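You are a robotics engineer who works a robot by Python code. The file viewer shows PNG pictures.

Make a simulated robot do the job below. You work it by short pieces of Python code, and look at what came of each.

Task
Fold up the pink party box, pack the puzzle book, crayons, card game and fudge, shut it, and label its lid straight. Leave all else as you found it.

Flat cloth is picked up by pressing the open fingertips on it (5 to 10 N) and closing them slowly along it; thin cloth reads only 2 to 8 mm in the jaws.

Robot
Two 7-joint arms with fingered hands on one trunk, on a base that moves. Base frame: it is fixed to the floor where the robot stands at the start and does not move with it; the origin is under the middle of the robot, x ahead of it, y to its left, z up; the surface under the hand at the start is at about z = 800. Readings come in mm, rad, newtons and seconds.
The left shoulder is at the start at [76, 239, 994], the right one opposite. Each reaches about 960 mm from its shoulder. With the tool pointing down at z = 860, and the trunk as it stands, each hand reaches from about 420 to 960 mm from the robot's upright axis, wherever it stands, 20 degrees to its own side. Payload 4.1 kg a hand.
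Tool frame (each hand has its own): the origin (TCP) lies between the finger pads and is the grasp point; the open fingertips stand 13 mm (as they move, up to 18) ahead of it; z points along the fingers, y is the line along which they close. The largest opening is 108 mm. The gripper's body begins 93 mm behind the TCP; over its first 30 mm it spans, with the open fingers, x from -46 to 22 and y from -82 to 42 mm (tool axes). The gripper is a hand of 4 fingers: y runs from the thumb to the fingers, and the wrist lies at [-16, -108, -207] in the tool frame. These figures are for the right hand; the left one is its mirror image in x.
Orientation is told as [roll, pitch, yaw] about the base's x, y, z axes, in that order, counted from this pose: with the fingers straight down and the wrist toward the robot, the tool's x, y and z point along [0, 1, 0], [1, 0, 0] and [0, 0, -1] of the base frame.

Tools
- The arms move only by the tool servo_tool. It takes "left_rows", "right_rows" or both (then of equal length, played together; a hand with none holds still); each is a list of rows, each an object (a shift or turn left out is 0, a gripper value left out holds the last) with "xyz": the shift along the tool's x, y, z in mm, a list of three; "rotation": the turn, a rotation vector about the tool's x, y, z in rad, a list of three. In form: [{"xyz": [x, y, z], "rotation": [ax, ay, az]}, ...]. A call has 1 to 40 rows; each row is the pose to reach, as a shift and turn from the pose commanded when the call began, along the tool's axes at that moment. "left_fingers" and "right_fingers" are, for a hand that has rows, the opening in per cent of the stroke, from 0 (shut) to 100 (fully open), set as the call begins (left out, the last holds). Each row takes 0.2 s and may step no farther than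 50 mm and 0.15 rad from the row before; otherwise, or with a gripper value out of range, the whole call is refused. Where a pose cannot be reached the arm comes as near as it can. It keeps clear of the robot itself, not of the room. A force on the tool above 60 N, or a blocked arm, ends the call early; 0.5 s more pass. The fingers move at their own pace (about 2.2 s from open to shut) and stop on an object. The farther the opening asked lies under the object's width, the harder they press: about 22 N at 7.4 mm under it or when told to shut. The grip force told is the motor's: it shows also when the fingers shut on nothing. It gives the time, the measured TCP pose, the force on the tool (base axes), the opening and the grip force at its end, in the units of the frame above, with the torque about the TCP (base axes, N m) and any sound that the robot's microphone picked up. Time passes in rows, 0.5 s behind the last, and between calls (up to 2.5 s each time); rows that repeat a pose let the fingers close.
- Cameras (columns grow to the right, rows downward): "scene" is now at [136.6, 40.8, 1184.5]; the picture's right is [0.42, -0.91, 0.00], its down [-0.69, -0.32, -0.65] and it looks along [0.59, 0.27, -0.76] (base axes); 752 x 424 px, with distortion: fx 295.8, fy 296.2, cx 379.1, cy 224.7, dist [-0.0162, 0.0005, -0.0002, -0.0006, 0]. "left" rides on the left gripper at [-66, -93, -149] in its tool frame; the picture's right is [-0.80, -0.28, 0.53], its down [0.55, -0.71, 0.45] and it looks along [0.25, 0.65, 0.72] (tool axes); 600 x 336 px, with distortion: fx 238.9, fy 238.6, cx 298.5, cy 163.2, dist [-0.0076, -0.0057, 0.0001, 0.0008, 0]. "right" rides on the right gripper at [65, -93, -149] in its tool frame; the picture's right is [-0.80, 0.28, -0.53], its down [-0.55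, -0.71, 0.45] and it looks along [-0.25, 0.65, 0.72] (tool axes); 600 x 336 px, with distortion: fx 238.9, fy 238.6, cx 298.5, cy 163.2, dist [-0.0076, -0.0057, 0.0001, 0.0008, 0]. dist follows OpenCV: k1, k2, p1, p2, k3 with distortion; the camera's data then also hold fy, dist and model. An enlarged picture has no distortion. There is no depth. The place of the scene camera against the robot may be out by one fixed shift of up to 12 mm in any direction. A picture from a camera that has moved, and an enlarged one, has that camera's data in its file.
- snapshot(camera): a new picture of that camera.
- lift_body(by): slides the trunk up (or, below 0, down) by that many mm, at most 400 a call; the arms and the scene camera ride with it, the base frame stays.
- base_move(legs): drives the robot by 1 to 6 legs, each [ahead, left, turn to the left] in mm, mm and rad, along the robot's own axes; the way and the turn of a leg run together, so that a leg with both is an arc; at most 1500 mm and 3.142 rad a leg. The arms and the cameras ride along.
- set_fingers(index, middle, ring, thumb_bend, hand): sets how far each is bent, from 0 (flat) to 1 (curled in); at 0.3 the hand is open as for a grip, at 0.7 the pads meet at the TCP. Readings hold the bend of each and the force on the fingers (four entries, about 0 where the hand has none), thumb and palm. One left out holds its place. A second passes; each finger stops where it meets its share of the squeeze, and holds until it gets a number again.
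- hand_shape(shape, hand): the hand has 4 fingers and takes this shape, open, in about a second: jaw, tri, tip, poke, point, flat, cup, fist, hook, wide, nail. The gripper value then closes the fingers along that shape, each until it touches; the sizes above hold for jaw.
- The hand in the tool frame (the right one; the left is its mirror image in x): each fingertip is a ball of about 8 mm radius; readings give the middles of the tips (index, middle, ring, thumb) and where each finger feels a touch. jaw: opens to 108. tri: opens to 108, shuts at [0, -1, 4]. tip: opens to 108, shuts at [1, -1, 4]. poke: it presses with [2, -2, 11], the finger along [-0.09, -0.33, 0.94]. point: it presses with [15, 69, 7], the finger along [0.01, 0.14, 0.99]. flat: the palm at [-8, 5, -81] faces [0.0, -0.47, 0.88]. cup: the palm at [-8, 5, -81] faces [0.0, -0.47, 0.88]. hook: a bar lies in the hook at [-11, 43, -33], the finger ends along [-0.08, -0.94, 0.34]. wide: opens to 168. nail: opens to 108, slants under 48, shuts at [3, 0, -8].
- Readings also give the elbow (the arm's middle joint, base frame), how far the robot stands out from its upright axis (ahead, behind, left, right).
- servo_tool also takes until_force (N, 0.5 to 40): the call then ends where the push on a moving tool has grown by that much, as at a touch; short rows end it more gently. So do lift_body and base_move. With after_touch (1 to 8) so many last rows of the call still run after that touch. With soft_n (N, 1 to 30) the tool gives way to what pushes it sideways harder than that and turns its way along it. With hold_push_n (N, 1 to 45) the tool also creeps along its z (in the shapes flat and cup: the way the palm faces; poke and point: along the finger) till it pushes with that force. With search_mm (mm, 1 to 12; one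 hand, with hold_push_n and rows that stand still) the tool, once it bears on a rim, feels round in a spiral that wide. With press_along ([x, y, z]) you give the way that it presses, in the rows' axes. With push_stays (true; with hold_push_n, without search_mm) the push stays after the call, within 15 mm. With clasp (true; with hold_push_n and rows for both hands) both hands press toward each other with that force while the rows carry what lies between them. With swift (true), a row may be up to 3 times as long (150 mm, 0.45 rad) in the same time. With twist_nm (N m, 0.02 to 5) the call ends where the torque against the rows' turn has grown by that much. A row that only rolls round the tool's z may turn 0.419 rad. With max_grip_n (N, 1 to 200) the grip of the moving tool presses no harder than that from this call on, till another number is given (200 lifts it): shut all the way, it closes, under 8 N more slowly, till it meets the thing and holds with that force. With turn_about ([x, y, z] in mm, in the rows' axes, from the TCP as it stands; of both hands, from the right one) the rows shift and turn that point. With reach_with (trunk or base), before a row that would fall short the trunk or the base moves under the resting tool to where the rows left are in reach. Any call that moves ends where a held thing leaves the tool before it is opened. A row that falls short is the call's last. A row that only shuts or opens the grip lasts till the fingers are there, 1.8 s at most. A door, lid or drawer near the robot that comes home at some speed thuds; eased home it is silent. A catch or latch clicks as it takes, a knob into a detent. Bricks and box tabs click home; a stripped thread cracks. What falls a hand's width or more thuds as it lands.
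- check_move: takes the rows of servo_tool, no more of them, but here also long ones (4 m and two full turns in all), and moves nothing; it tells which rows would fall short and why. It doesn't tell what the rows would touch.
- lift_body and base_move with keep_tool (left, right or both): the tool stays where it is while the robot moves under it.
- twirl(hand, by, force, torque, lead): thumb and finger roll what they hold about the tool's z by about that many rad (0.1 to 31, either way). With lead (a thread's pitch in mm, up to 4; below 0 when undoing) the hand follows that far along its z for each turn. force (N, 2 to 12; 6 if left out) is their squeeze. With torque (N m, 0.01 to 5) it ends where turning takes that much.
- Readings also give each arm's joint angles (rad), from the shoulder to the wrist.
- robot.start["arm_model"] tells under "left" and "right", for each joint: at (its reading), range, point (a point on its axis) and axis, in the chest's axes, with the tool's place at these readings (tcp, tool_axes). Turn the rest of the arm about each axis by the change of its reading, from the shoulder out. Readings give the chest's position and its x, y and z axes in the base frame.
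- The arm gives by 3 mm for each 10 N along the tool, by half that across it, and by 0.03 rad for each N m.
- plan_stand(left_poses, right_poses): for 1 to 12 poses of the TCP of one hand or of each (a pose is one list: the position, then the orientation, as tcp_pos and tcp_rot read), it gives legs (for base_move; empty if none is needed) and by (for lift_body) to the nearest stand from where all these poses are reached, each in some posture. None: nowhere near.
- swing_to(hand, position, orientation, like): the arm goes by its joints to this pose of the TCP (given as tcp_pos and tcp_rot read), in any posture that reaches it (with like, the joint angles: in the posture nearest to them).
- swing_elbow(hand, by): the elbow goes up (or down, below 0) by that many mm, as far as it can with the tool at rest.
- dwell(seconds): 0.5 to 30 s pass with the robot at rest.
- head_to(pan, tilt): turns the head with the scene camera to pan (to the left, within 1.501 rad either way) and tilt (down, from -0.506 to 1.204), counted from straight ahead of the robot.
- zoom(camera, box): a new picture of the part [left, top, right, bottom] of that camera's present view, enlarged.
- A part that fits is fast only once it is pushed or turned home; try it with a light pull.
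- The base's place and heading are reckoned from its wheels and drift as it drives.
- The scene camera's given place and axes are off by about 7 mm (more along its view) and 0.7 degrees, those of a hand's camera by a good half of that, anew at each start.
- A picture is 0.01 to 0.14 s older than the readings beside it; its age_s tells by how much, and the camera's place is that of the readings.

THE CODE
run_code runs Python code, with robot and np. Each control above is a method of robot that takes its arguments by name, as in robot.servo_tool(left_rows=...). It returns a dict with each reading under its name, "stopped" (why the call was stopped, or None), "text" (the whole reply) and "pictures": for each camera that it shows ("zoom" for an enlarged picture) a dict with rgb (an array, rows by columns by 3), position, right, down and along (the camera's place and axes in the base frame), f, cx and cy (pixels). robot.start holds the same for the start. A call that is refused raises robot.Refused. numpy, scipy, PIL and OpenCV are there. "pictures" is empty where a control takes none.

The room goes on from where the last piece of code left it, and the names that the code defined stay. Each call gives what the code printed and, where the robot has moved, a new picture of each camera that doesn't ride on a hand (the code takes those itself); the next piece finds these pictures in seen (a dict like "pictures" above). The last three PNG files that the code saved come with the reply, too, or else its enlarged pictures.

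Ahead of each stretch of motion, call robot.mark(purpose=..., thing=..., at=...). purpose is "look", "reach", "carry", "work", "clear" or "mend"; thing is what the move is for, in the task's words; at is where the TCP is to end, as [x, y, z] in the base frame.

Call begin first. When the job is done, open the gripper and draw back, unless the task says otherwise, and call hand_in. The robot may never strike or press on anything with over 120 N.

Request:
begin()

```text
The code runs in /workdir/runs/start0.
time: 0.0
left_tcp_pos: [496.7, 484.2, 1025.2]
left_tcp_rot: [-0.002, 0.001, 0.0]
left_contact_force: [0.6, -0.6, 0.0]
left_moment: [0.02, -0.01, -0.01]
left_width: 107.6
left_finger_force: 0.1
left_shape: jaw
left_bend: [0.3, 0.3, 0.3, 0.3]
left_finger forces: [0.1, 0.1, 0.0, 0.0, 0.0, 0.1]
left_fingertips: [[-9.0, 61.2, 4.6], [9.4, 60.6, 3.6], [27.1, 62.5, -0.3], [7.3, -61.5, 1.9]]
left_joint angles: [0.3, 1.625, 0.374, 2.114, 1.583, -1.58, 0.639]
left_elbow: [130.0, 615.1, 1038.1]
right_tcp_pos: [607.4, 85.0, 988.3]
right_tcp_rot: [-0.003, 0.001, 0.001]
right_contact_force: [-0.1, -1.0, -0.8]
right_moment: [-0.02, 0.02, -0.01]
right_width: 107.6
right_finger_force: 0.1
right_shape: jaw
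right_bend: [0.3, 0.3, 0.3, 0.3]
right_finger forces: [0.1, 0.0, 0.0, 0.0, 0.0, 0.0]
right_fingertips: [[9.6, 61.2, 4.7], [-9.8, 61.5, 4.4], [-27.9, 61.7, 0.1], [-7.7, -60.3, 2.4]]
right_joint angles: [1.827, 0.538, -1.094, 1.461, -1.915, 1.658, -1.878]
right_elbow: [457.0, -258.3, 1143.0]
trunk travel left (down, up): [-500.0, 440.0]
robot x, y, heading: [-0.6, -1.1, 0.001]
stands out: [689.0, 289.0, 690.0, 325.0]
chest position: [3.0, 2.1, 992.3]
chest axes: [[1.0, 0.0, -0.0036], [0.0, 1.0, -0.0022], [0.0036, 0.0022, 1.0]]
head pan, tilt: [0.435, 0.86]
at 0 s; pictures: scene
```

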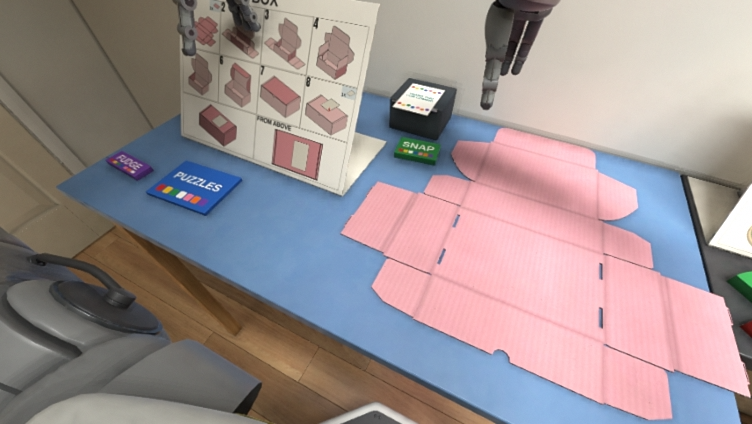

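```python
print(robot.start.keys())
print(robot.start['pictures']['scene'].keys())
print({k:v for k,v in robot.start['pictures']['scene'].items() if k!='rgb'})
print(robot.start['arm_model'])
z=robot.zoom(camera='scene', box=[170,0,390,200])
print(z['text'])
```

```text
dict_keys(['stopped', 'text', 'time', 'left_tcp_pos', 'left_tcp_rot', 'left_contact_force', 'left_moment', 'left_width', 'left_finger_force', 'left_shape', 'left_bend', 'left_finger forces', 'left_fingertips', 'left_joint angles', 'left_elbow', 'right_tcp_pos', 'right_tcp_rot', 'right_contact_force', 'right_moment', 'right_width', 'right_finger_force', 'right_shape', 'right_bend', 'right_finger forces', 'right_fingertips', 'right_joint angles', 'right_elbow', 'trunk travel left (down, up)', 'robot x, y, heading', 'stands out', 'chest position', 'chest axes', 'head pan, tilt', 'pictures', 'arm_model'])
dict_keys(['position', 'right', 'down', 'along', 'f', 'cx', 'cy', 'fy', 'dist', 'model', 'age_s', 'rgb'])
{'position': array([ 136.6,   40.8, 1184.5]), 'right': array([ 4.213e-01, -9.069e-01,  4.000e-04]), 'down': array([-0.6903, -0.321 , -0.6484]), 'along': array([ 0.5882,  0.2729, -0.7613]), 'f': 295.8, 'cx': 379.1, 'cy': 224.7, 'fy': 296.2, 'dist': array([-0.0162,  0.0005, -0.0002, -0.0006,  0.    ]), 'model': 'radial', 'age_s': 0.108}
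{'left': {'at': [0.2995, 1.62403, 0.3728, 2.11377, 1.58284, -1.57865, 0.63844], 'range': [[-1.15192, 2.96706], [-0.40143, 2.56563], [-2.56563, 2.56563], [0.03491, 2.51327], [-2.86234, 2.86234], [-2.00713, 2.00713], [-3.00197, 3.00197]], 'point': [[66.4, 163.5, 0.9], [72.8, 236.8, 2.0], [81.1, 351.1, 9.6], [125.0, 614.8, 46.7], [206.7, 577.0, 110.4], [379.8, 495.1, 244.4], [413.2, 495.3, 200.7]], 'axis': [[0.0011, -0.9547, -0.2976], [0.9545, -0.0878, 0.2851], [-0.0718, -0.9952, -0.0661], [0.6174, 0.0077, -0.7866], [-0.6337, 0.5974, -0.4915], [-0.4736, -0.8019, -0.3643], [-0.6067, -0.0028, 0.7949]], 'slides': [False, False, False, False, False, False, False], 'tcp': [489.3, 479.6, 38.1], 'tool_axes': [[-0.0003, 1.0, 0.0033], [1.0, 0.0003, 0.0061], [0.0061, 0.0033, -1.0]]}, 'right': {'at': [1.82736, 0.53669, -1.09397, 1.46119, -1.91498, 1.65719, -1.87728], 'range': [[-1.15192, 2.96706], [-0.40143, 2.56563], [-2.56563, 2.56563], [0.03491, 2.51327], [-2.86234, 2.86234], [-2.00713, 2.00713], [-3.00197, 3.00197]], 'point': [[66.4, -167.8, 0.2], [87.4, -233.4, 26.2], [195.2, -250.8, 61.5], [449.6, -260.9, 151.1], [498.5, -168.8, 186.8], [491.0, 64.1, 206.3], [524.3, 64.2, 162.5]], 'axis': [[-0.0011, -0.956, 0.2935], [0.2571, -0.2838, -0.9238], [0.9392, -0.1519, 0.308], [-0.3329, -0.1824, 0.9252], [0.1866, 0.949, 0.2542], [-0.7578, 0.3037, -0.5775], [0.6068, 0.0027, -0.7948]], 'slides': [False, False, False, False, False, False, False], 'tcp': [600.5, 81.0, 0.0], 'tool_axes': [[0.0, 1.0, 0.0034], [1.0, 0.0, 0.0063], [0.0063, 0.0034, -1.0]]}}
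2.07 times; it has an f, cx and cy of its own
at 0 s; pictures: 002_zoom.png
```

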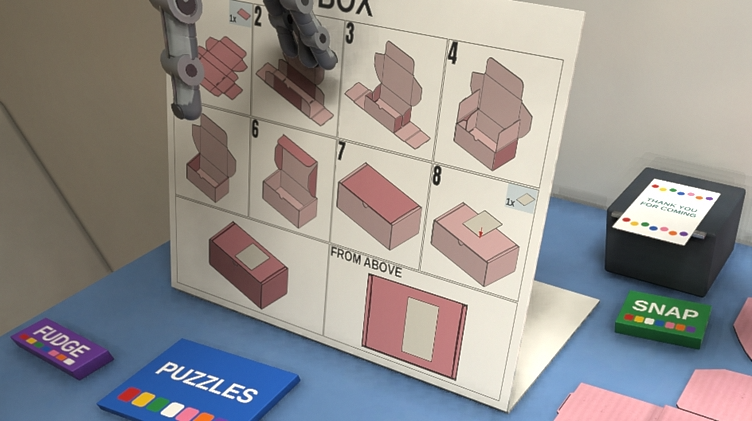

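```python
from PIL import Image
import cv2
def save(p,name,scale=1):
    im=Image.fromarray(p['rgb'] if isinstance(p,dict) else p)
    if scale!=1: im=im.resize((int(im.width*scale),int(im.height*scale)),Image.LANCZOS)
    im.save(name)
a=robot.zoom(camera='scene', box=[180,0,305,70])['pictures']['zoom']
b=robot.zoom(camera='scene', box=[255,10,380,80])['pictures']['zoom']
c=robot.zoom(camera='scene', box=[180,50,305,120])['pictures']['zoom']
d=robot.zoom(camera='scene', box=[250,70,375,140])['pictures']['zoom']
e=robot.zoom(camera='scene', box=[180,95,305,165])['pictures']['zoom']
f=robot.zoom(camera='scene', box=[240,115,365,185])['pictures']['zoom']
save(np.vstack([a['rgb'],b['rgb']]),'a.png',1.5)
save(np.vstack([c['rgb'],d['rgb']]),'b.png',1.5)
save(np.vstack([e['rgb'],f['rgb']]),'c.png',1.5)
```

```text
at 0 s; pictures: a.png, b.png, c.png
```

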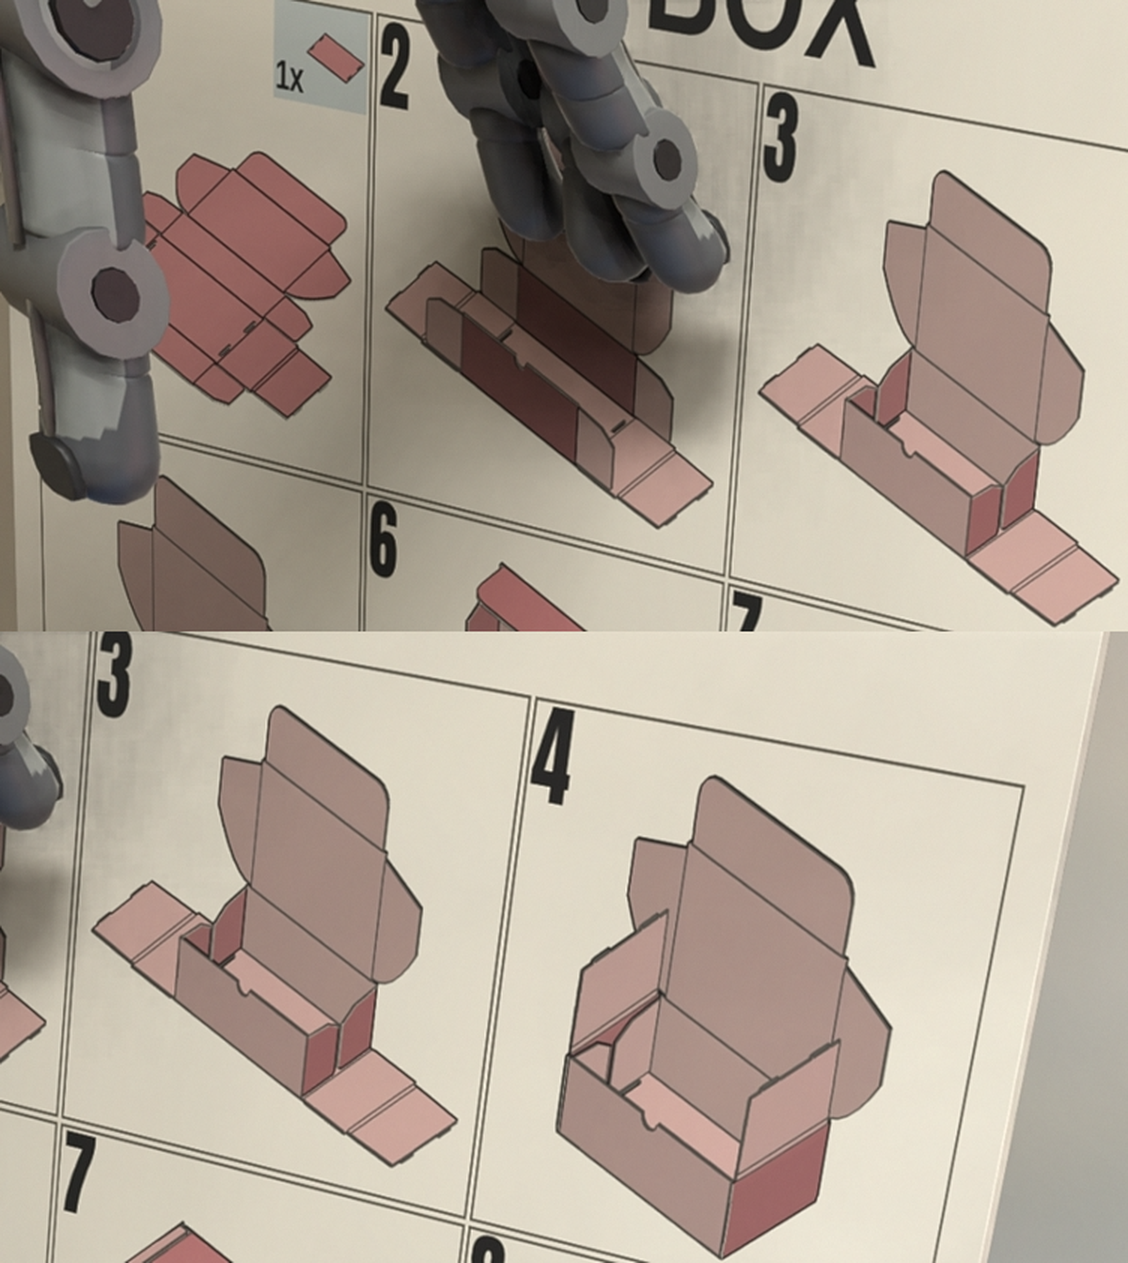

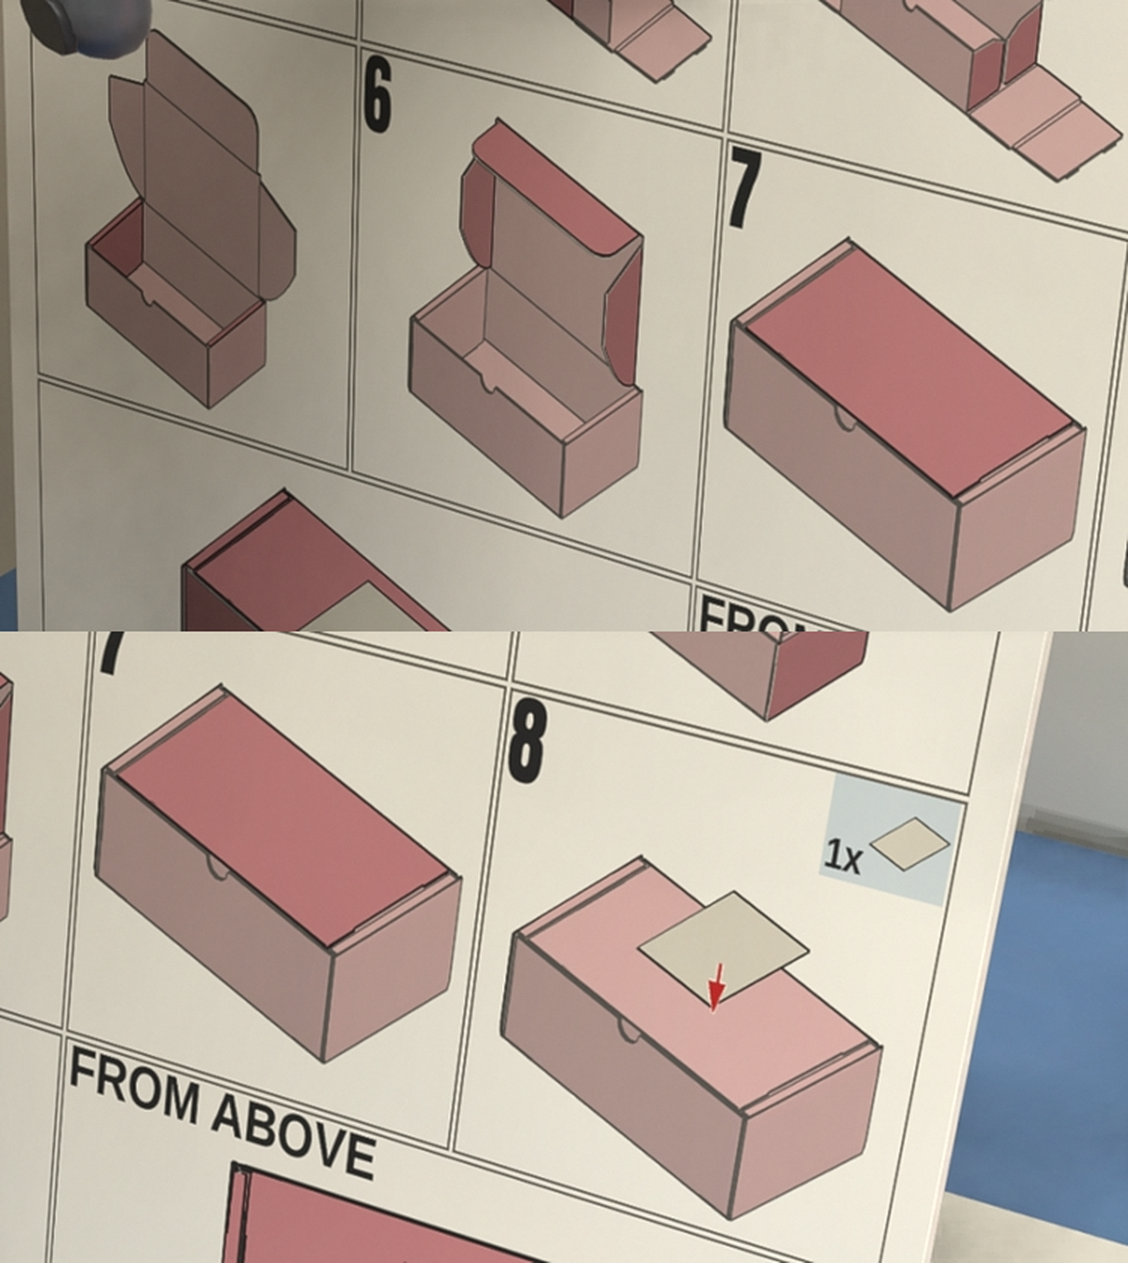

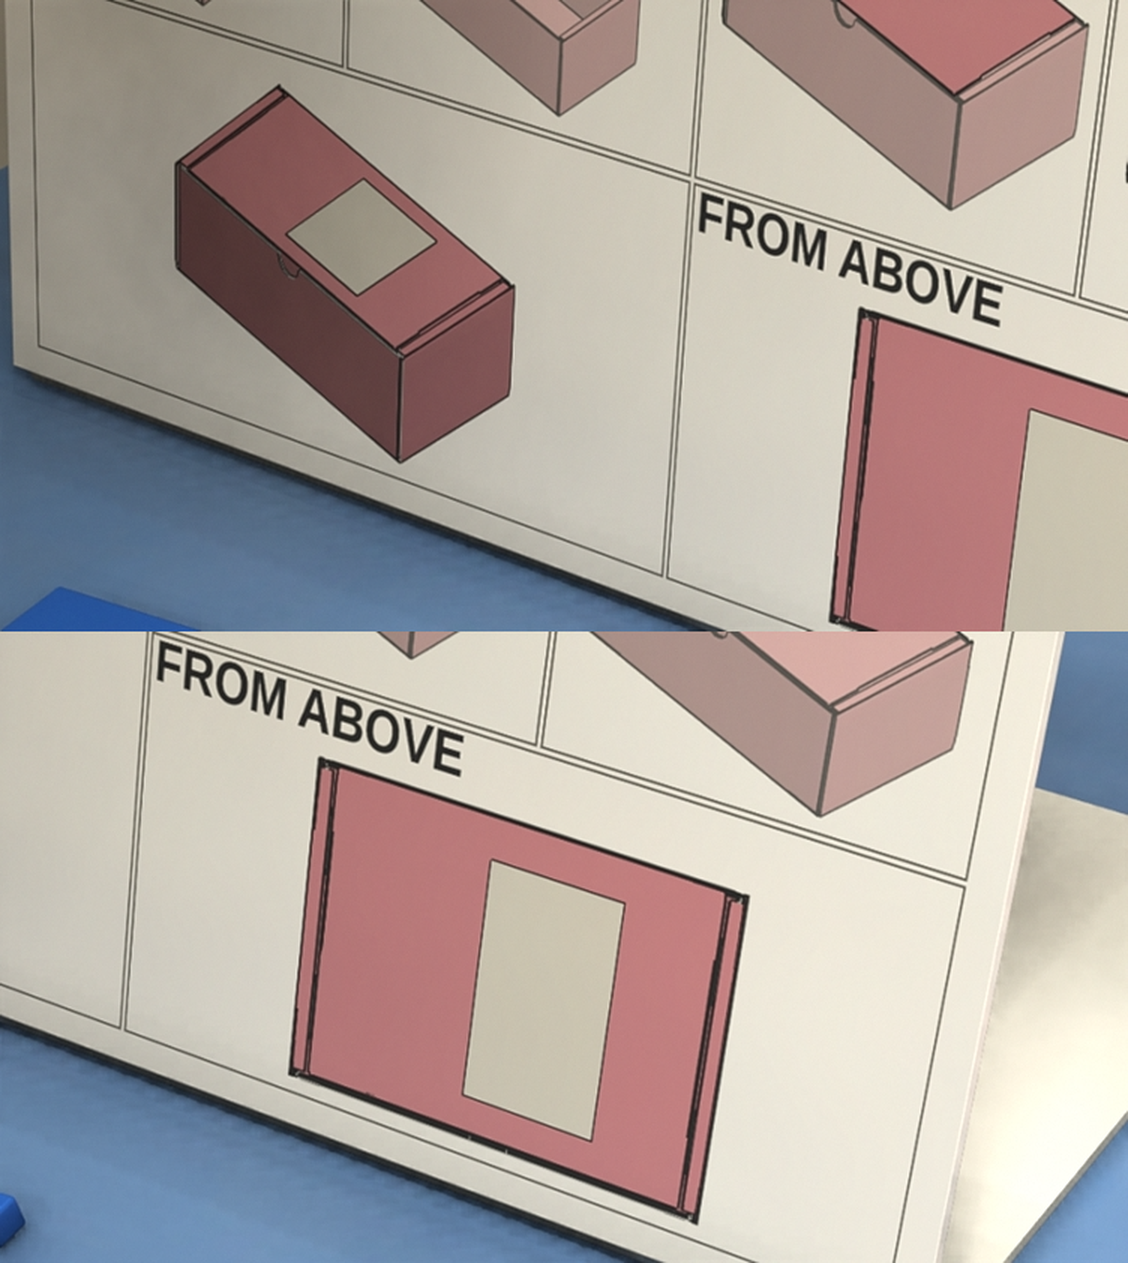

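```python
S0=robot.start['pictures']['scene']
L0=robot.snapshot(camera='left')['pictures']['left']
R0=robot.snapshot(camera='right')['pictures']['right']
save(L0,'l.png',2); save(R0,'r.png',2)
z=robot.zoom(camera='scene', box=[330,100,752,424])['pictures']['zoom']
save(z,'z.png',2)
for p in (L0,R0,z): print({k:v for k,v in p.items() if k!='rgb'})
```

```text
{'position': array([ 404.8,  419.1, 1174.4]), 'right': array([-0.2838, -0.7976, -0.5324]), 'down': array([-0.7051,  0.5498, -0.4478]), 'along': array([ 0.6498,  0.2483, -0.7185]), 'f': 238.9, 'cx': 298.5, 'cy': 163.2, 'fy': 238.6, 'dist': array([-0.0076, -0.0057,  0.0001,  0.0008,  0.    ]), 'model': 'radial', 'age_s': 0.105}
{'position': array([ 516.3,  150.2, 1137.7]), 'right': array([ 0.2837, -0.7977,  0.5321]), 'down': array([-0.7069, -0.549 , -0.4461]), 'along': array([ 0.6479, -0.2497, -0.7196]), 'f': 238.9, 'cx': 298.5, 'cy': 163.2, 'fy': 238.6, 'dist': array([-0.0076, -0.0057,  0.0001,  0.0008,  0.    ]), 'model': 'radial', 'age_s': 0.099}
{'position': array([ 136.6,   40.8, 1184.5]), 'right': array([ 4.213e-01, -9.069e-01,  4.000e-04]), 'down': array([-0.6903, -0.321 , -0.6484]), 'along': array([ 0.5882,  0.2729, -0.7613]), 'f': 371.8, 'cx': 229.1, 'cy': 161.1, 'age_s': 0.108}
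at 0 s; pictures: l.png, r.png, z.png
```

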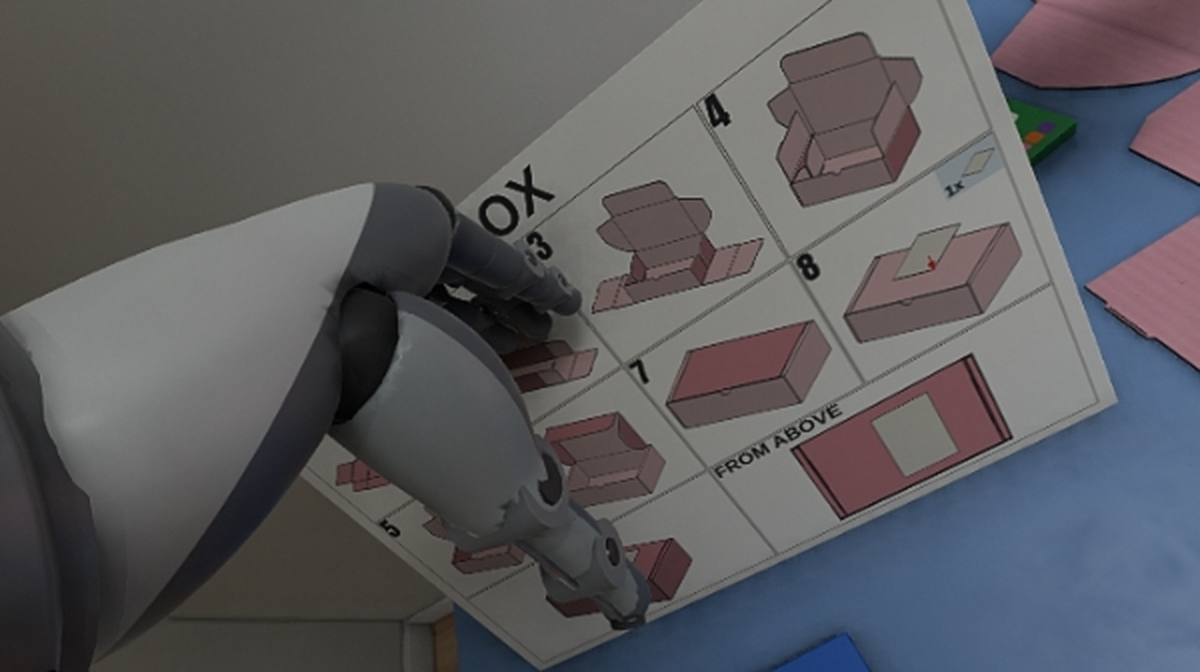

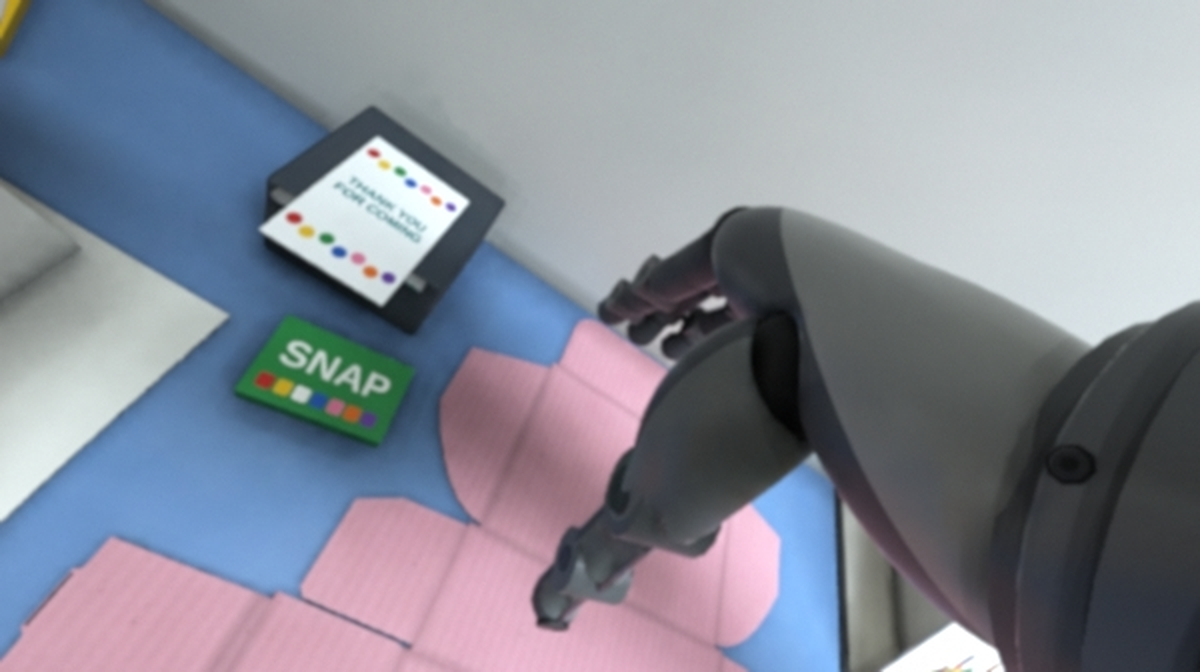

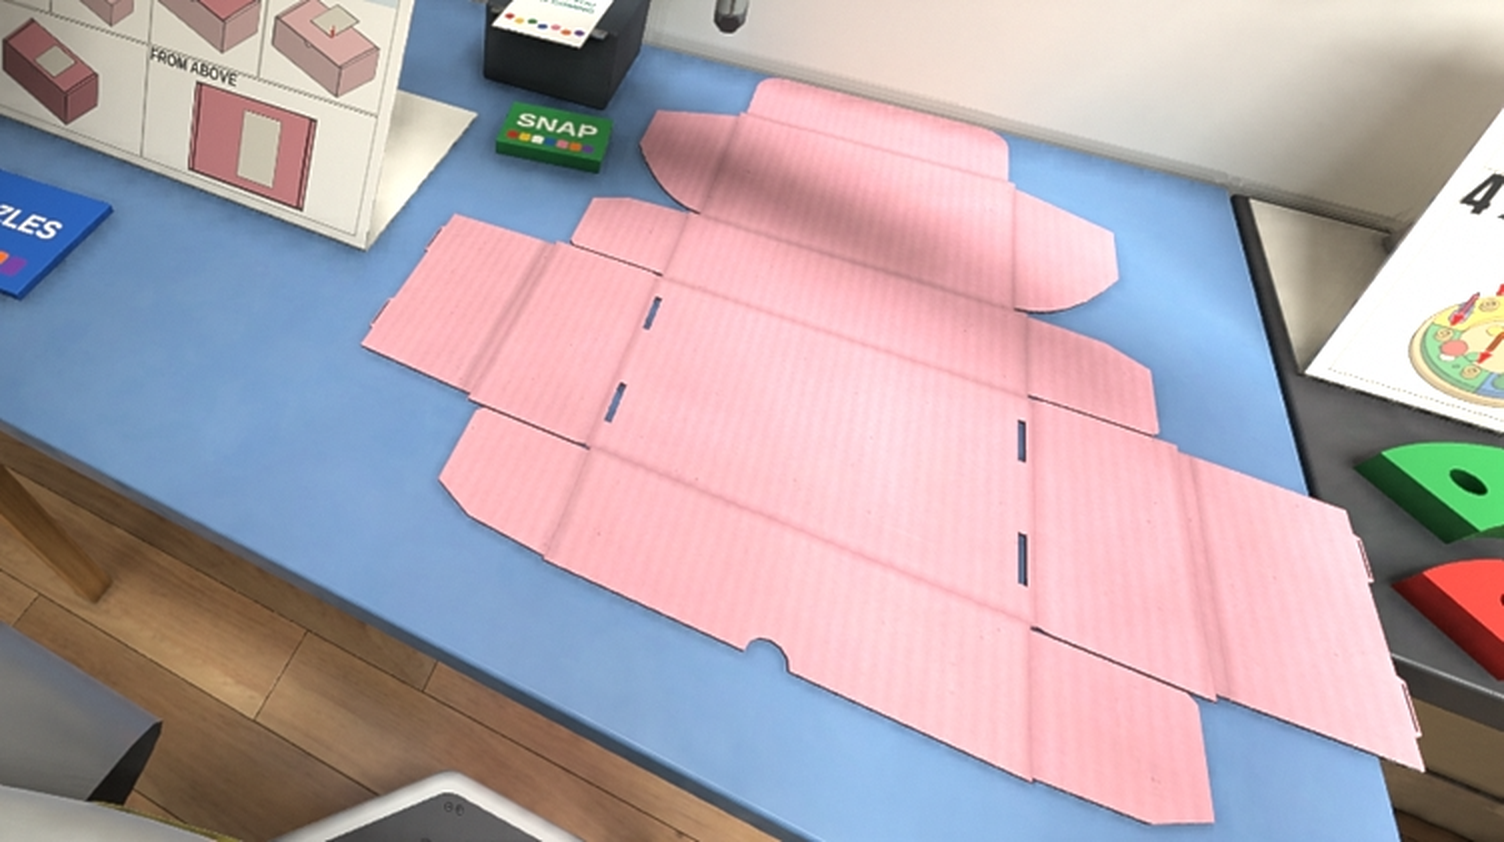

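```python
def K(p):
    return np.array([[p['f'],0,p['cx']],[0,p.get('fy',p['f']),p['cy']],[0,0,1.]])
def Rc(p):
    R=np.array([p['right'],p['down'],p['along']]).T
    u,s,vt=np.linalg.svd(R); return u@vt
def ray(p,u,v):
    d=p.get('dist',None)
    if d is None: x=(u-p['cx'])/p['f']; y=(v-p['cy'])/p.get('fy',p['f'])
    else:
        x,y=cv2.undistortPoints(np.array([[[u,v]]],float),K(p),np.array(d,float))[0,0]
    r=Rc(p)@np.array([x,y,1.]); return r/np.linalg.norm(r)
def onz(p,u,v,z=800):
    r=ray(p,u,v); o=np.array(p['position']); return o+r*(z-o[2])/r[2]
def proj(p,P):
    P=np.atleast_2d(np.array(P,float)); q=(P-np.array(p['position']))@Rc(p)
    x=q[:,0]/q[:,2]; y=q[:,1]/q[:,2]
    d=p.get('dist',None)
    if d is not None:
        k1,k2,p1,p2,k3=d; r2=x*x+y*y; s=1+k1*r2+k2*r2**2+k3*r2**3
        x,y=x*s+2*p1*x*y+p2*(r2+2*x*x), y*s+p1*(r2+2*y*y)+2*p2*x*y
    out=np.c_[x*p['f']+p['cx'],y*p.get('fy',p['f'])+p['cy']]
    out[q[:,2]<=0]=-1e4
    return out
def tri(obs):
    A=np.zeros((3,3));b=np.zeros(3)
    for p,u,v in obs:
        r=ray(p,u,v);M=np.eye(3)-np.outer(r,r);A+=M;b+=M@np.array(p['position'])
    X=np.linalg.solve(A,b)
    return X,[round(float(np.linalg.norm(np.cross(X-np.array(p['position']),ray(p,u,v)))),1) for p,u,v in obs]
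def topview(p,x0,x1,y0,y1,z=800,s=2,grid=50):
    xs=x1-np.arange(int((x1-x0)*s))/s; ys=y1-np.arange(int((y1-y0)*s))/s
    X,Y=np.meshgrid(xs,ys,indexing='ij')
    uv=proj(p,np.c_[X.ravel(),Y.ravel(),np.full(X.size,z)]).reshape(X.shape+(2,)).astype(np.float32)
    im=cv2.remap(np.ascontiguousarray(p['rgb']),uv[...,0],uv[...,1],cv2.INTER_CUBIC)
    if grid:
        ov=im.copy()
        for x in range(int(np.ceil(x0/grid))*grid,int(x1),grid):
            r=int(round((x1-x)*s)); cv2.line(ov,(0,r),(im.shape[1],r),(255,255,0),1)
        for y in range(int(np.ceil(y0/grid))*grid,int(y1),grid):
            c=int(round((y1-y)*s)); cv2.line(ov,(c,0),(c,im.shape[0]),(255,255,0),1)
        im=cv2.addWeighted(ov,0.35,im,0.65,0)
        for x in range(int(np.ceil(x0/grid))*grid,int(x1),grid):
            r=int(round((x1-x)*s)); cv2.putText(im,str(x),(2,r-2),0,0.45,(255,255,255),1)
        for y in range(int(np.ceil(y0/grid))*grid,int(y1),grid):
            c=int(round((y1-y)*s)); cv2.putText(im,str(y),(c+2,12),0,0.45,(255,255,255),1)
    return im
save(topview(S0,150,900,-400,900,s=1.2),'t.png')
save(topview(z,200,850,-350,400,s=2),'t2.png')
save(topview(R0,400,900,-200,800,s=1.5),'t3.png')
Z0=z
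```

```text
at 0 s; pictures: t.png, t2.png, t3.png
```

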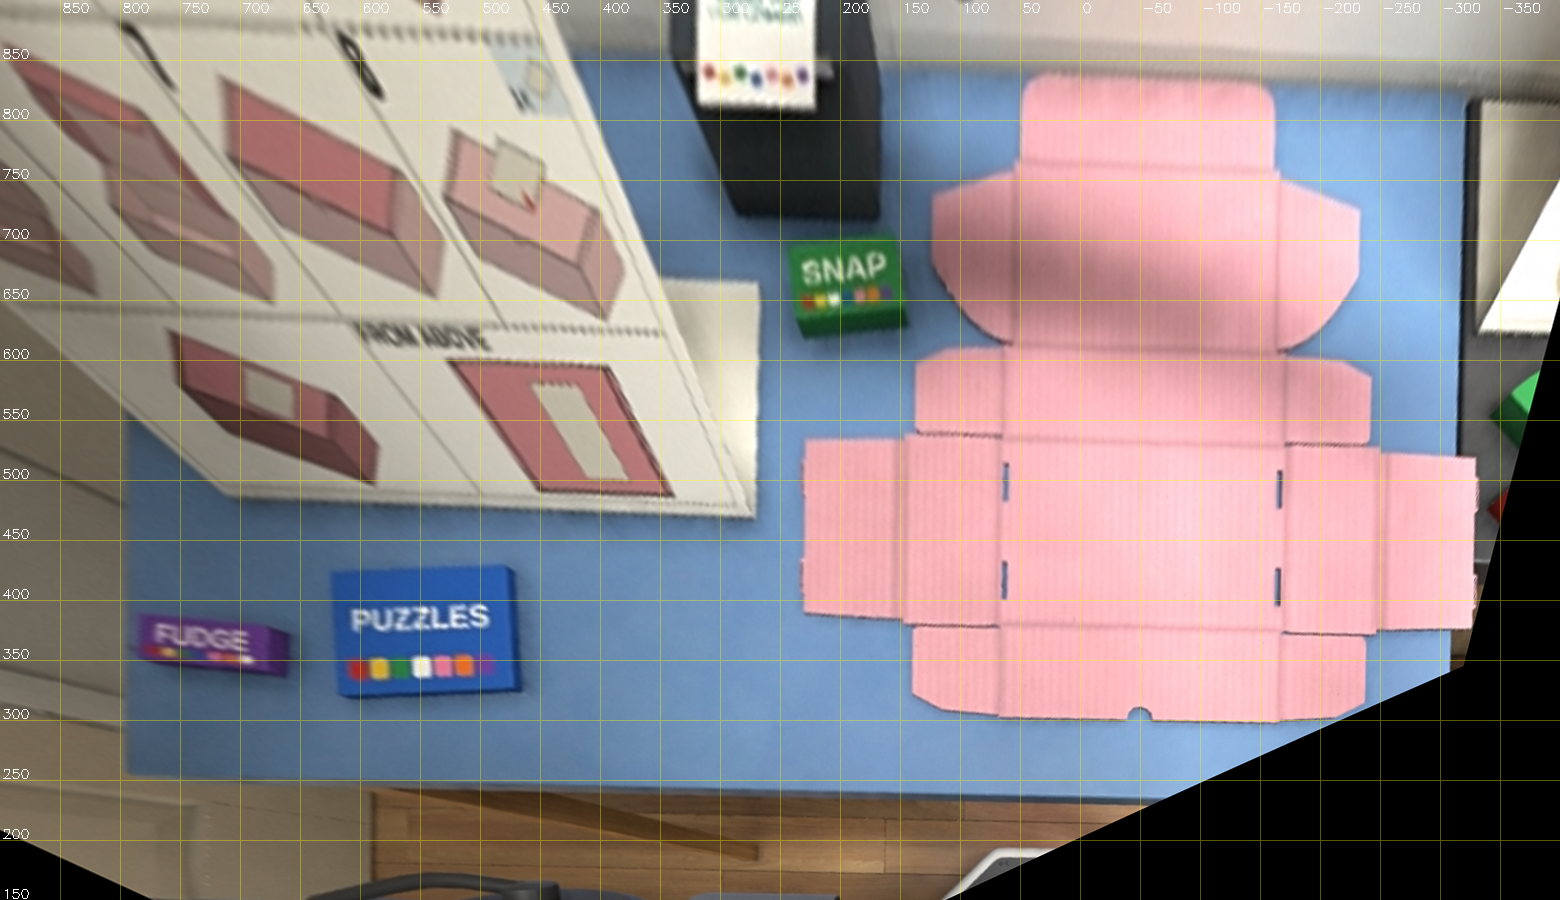

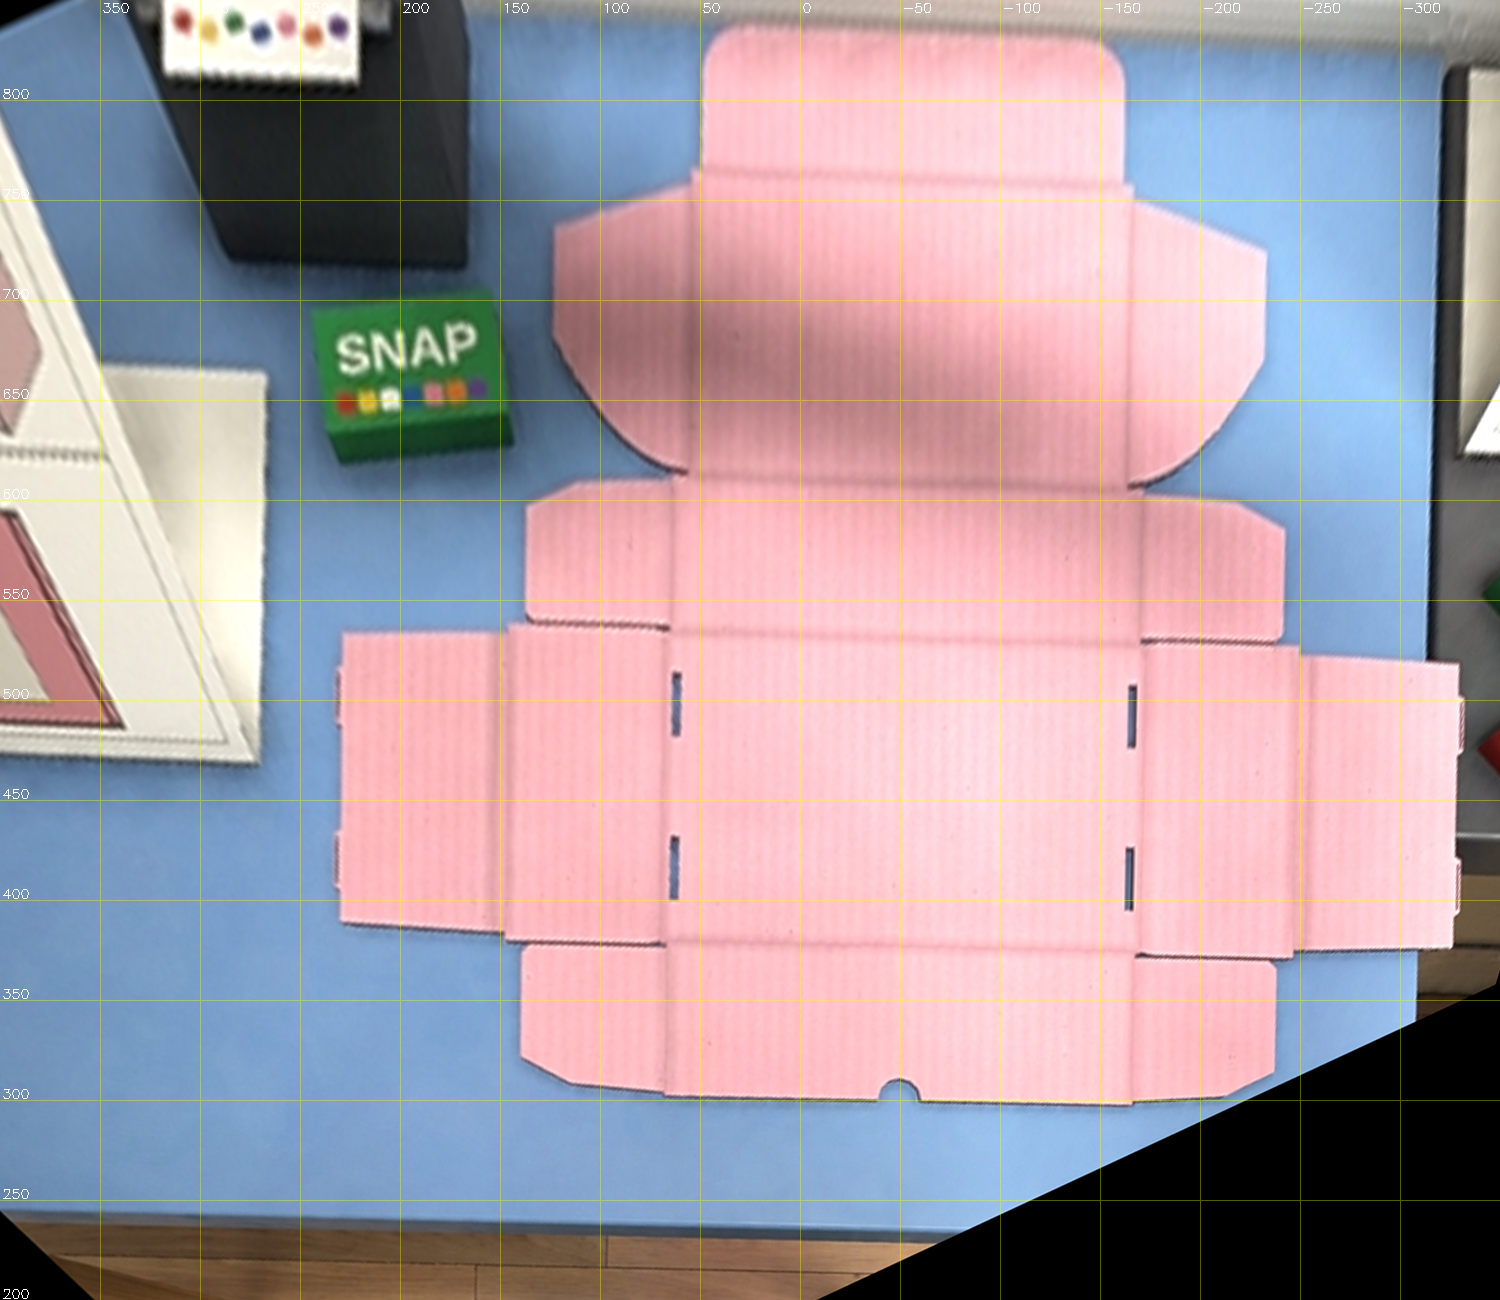

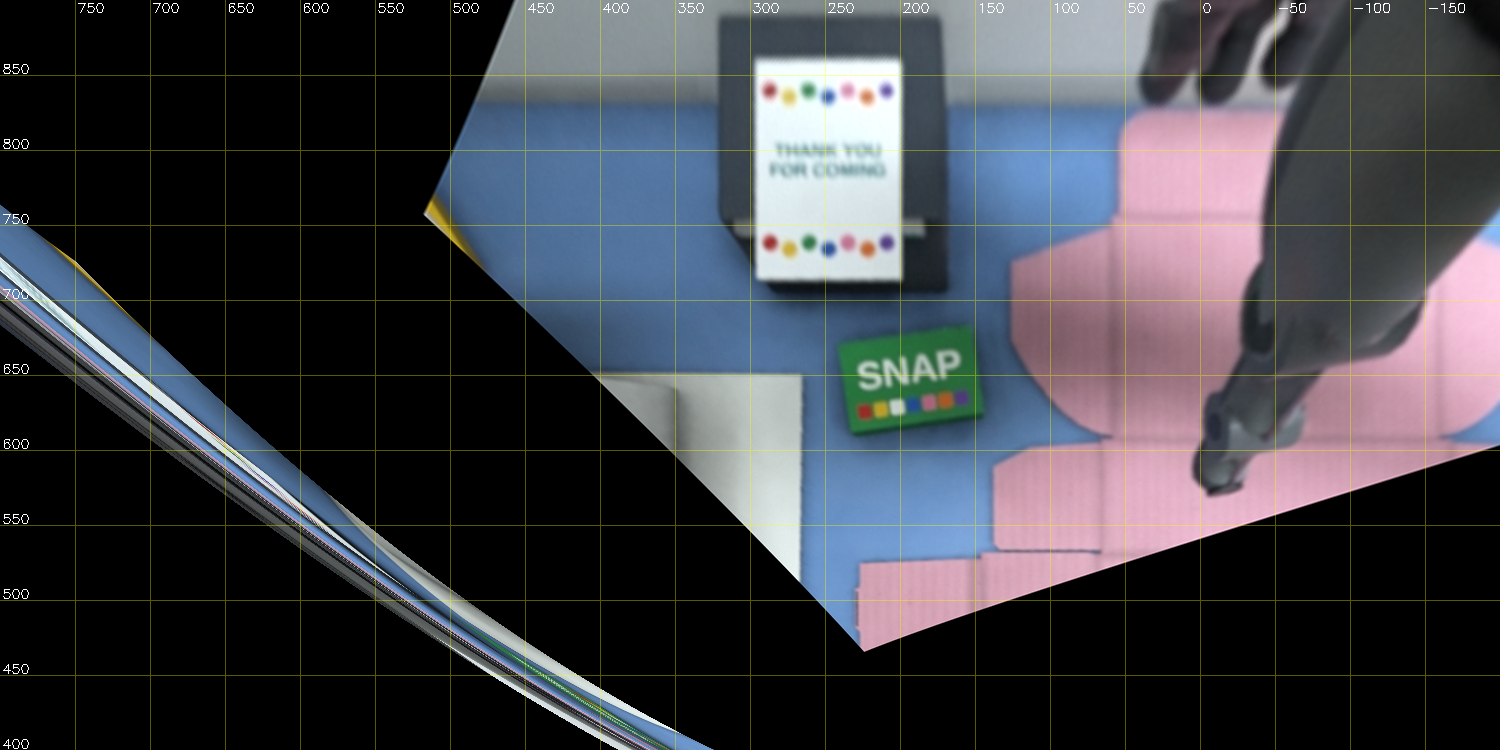

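```python
def zoom(cam,box): return robot.zoom(camera=cam,box=[float(v) for v in box])['pictures']['zoom']
def zat(cam,u,v,w=125):
    W,H=(752,424) if cam=='scene' else (600,336)
    h=w*H/W
    u=min(max(u,w/2),W-w/2); v=min(max(v,h/2),H-h/2)
    return zoom(cam,[u-w/2,v-h/2,u+w/2,v+h/2])
zs=[zat('scene',*c) for c in [(385,225),(410,290),(500,345),(640,385),(700,360),(700,295),(490,160),(610,190),(420,110),(420,150),(195,187),(130,165)]]
for i in range(3):
    q=[k['rgb'][:420,:750] for k in zs[4*i:4*i+4]]
    print([k.shape for k in q])
    save(np.vstack([np.hstack(q[:2]),np.hstack(q[2:])]),f'g{i}.png')
```

```text
[(420, 750, 3), (420, 750, 3), (420, 750, 3), (420, 750, 3)]
[(420, 750, 3), (420, 750, 3), (420, 750, 3), (420, 750, 3)]
[(420, 750, 3), (420, 750, 3), (420, 750, 3), (420, 750, 3)]
at 0 s; pictures: g0.png, g1.png, g2.png
```

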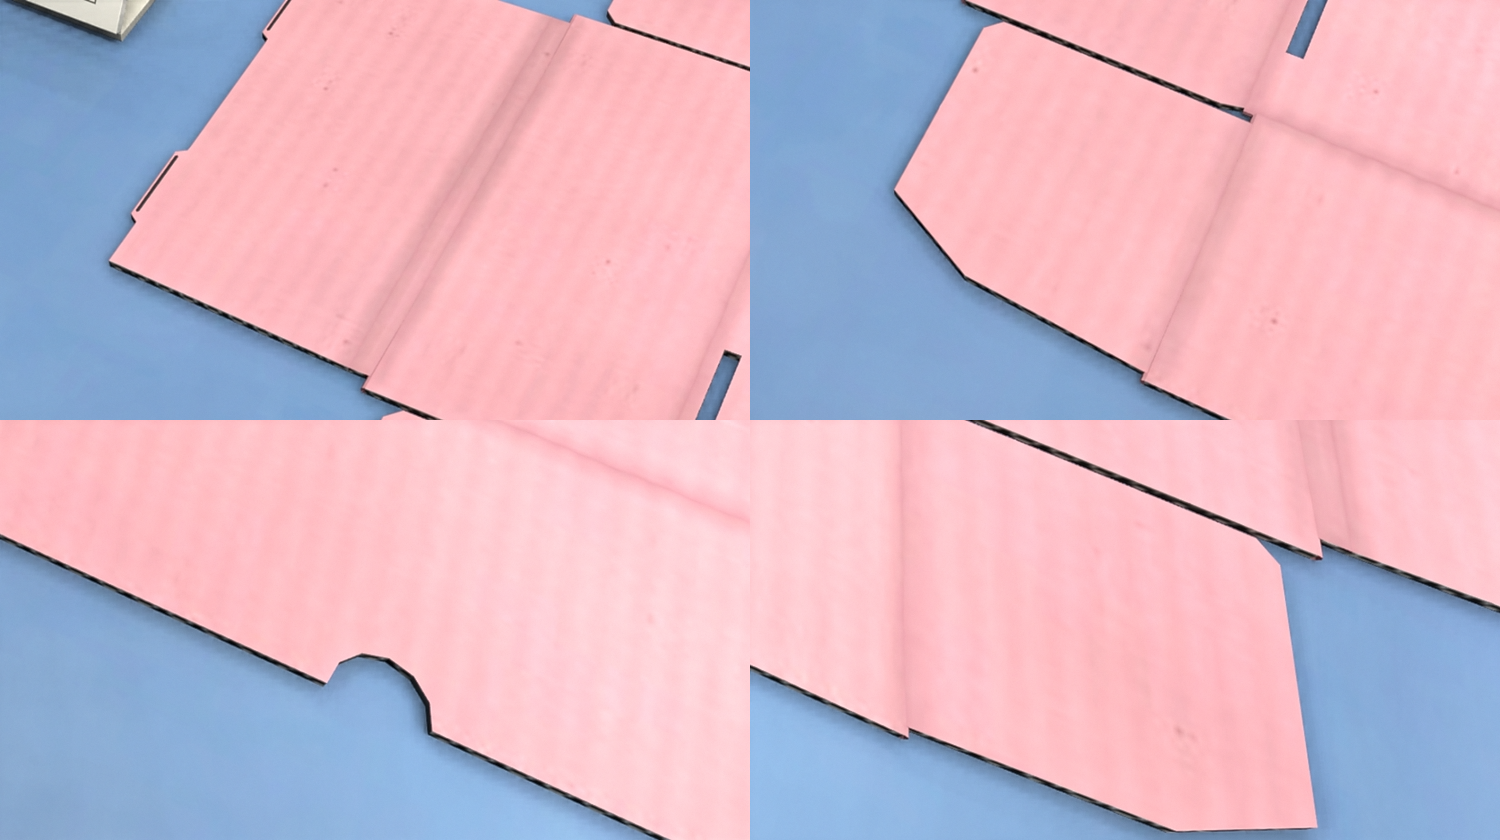

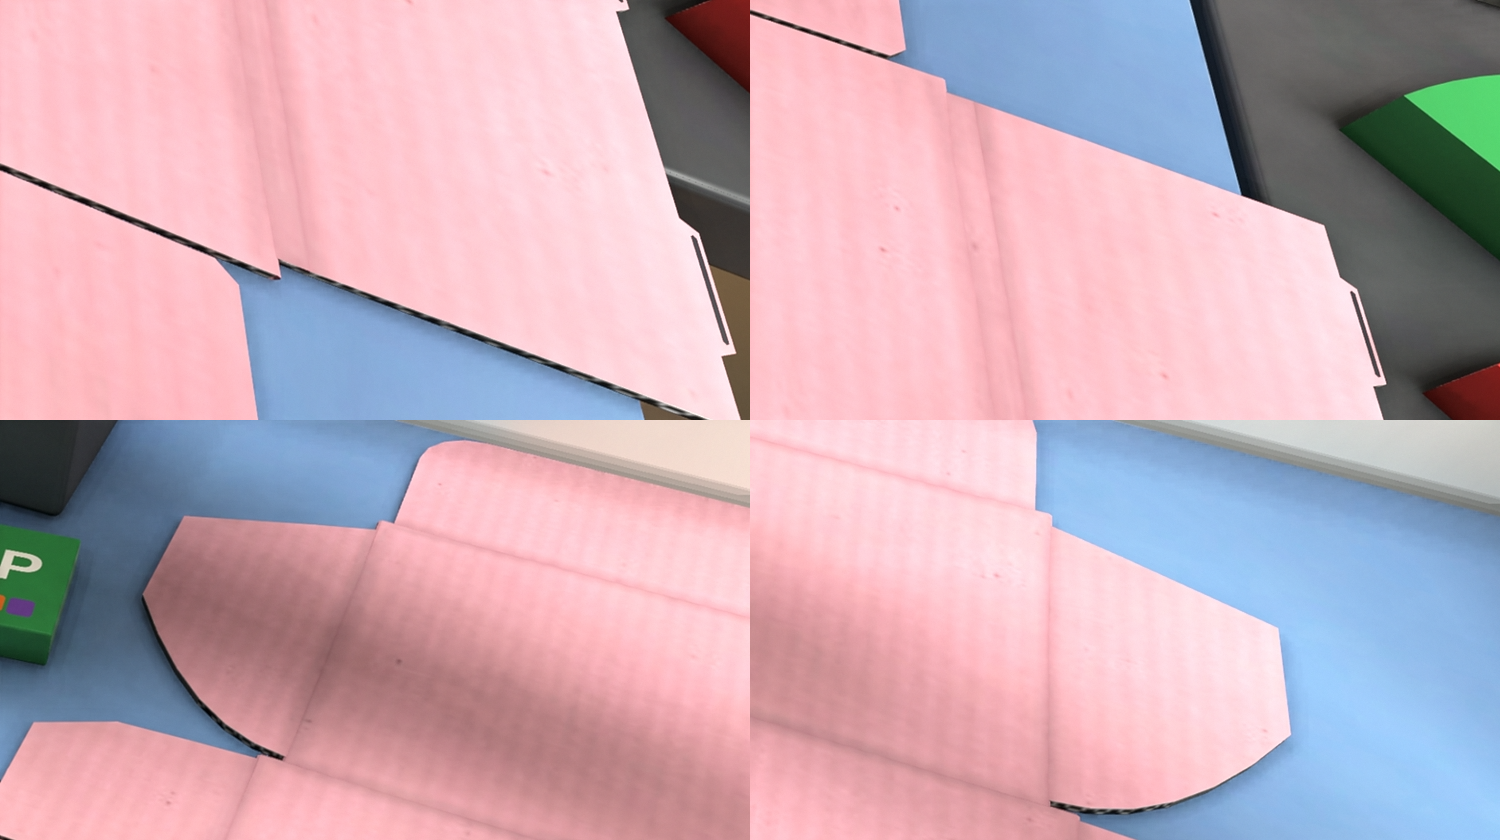

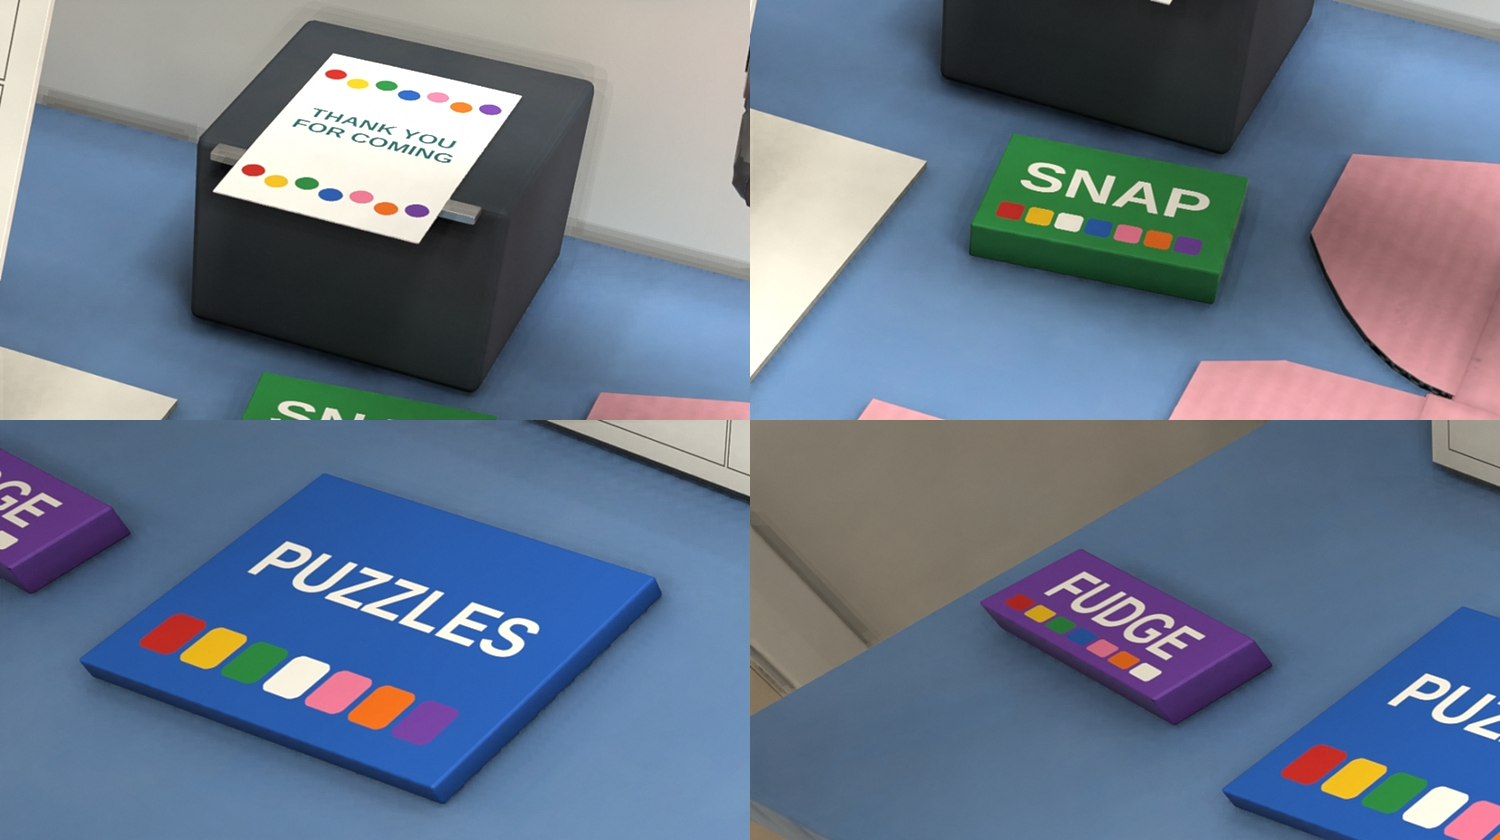

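```python
def grid(ps,name,cols=2,scale=1):
    q=[(k['rgb'] if isinstance(k,dict) else k) for k in ps]
    h=max(k.shape[0] for k in q); w=max(k.shape[1] for k in q)
    q=[np.pad(k,((0,h-k.shape[0]),(0,w-k.shape[1]),(0,0))) for k in q]
    while len(q)%cols: q.append(np.zeros_like(q[0]))
    save(np.vstack([np.hstack(q[i:i+cols]) for i in range(0,len(q),cols)]),name,scale)
grid([zat('scene',505,75),zat('scene',215,30),zat('left',300,290,100),zat('left',270,150,100),zat('right',290,290,100),zat('right',325,155,100)],'g0.png')
save(zat('right',40,30,100),'g1.png')
```

```text
at 0 s; pictures: g0.png, g1.png
```

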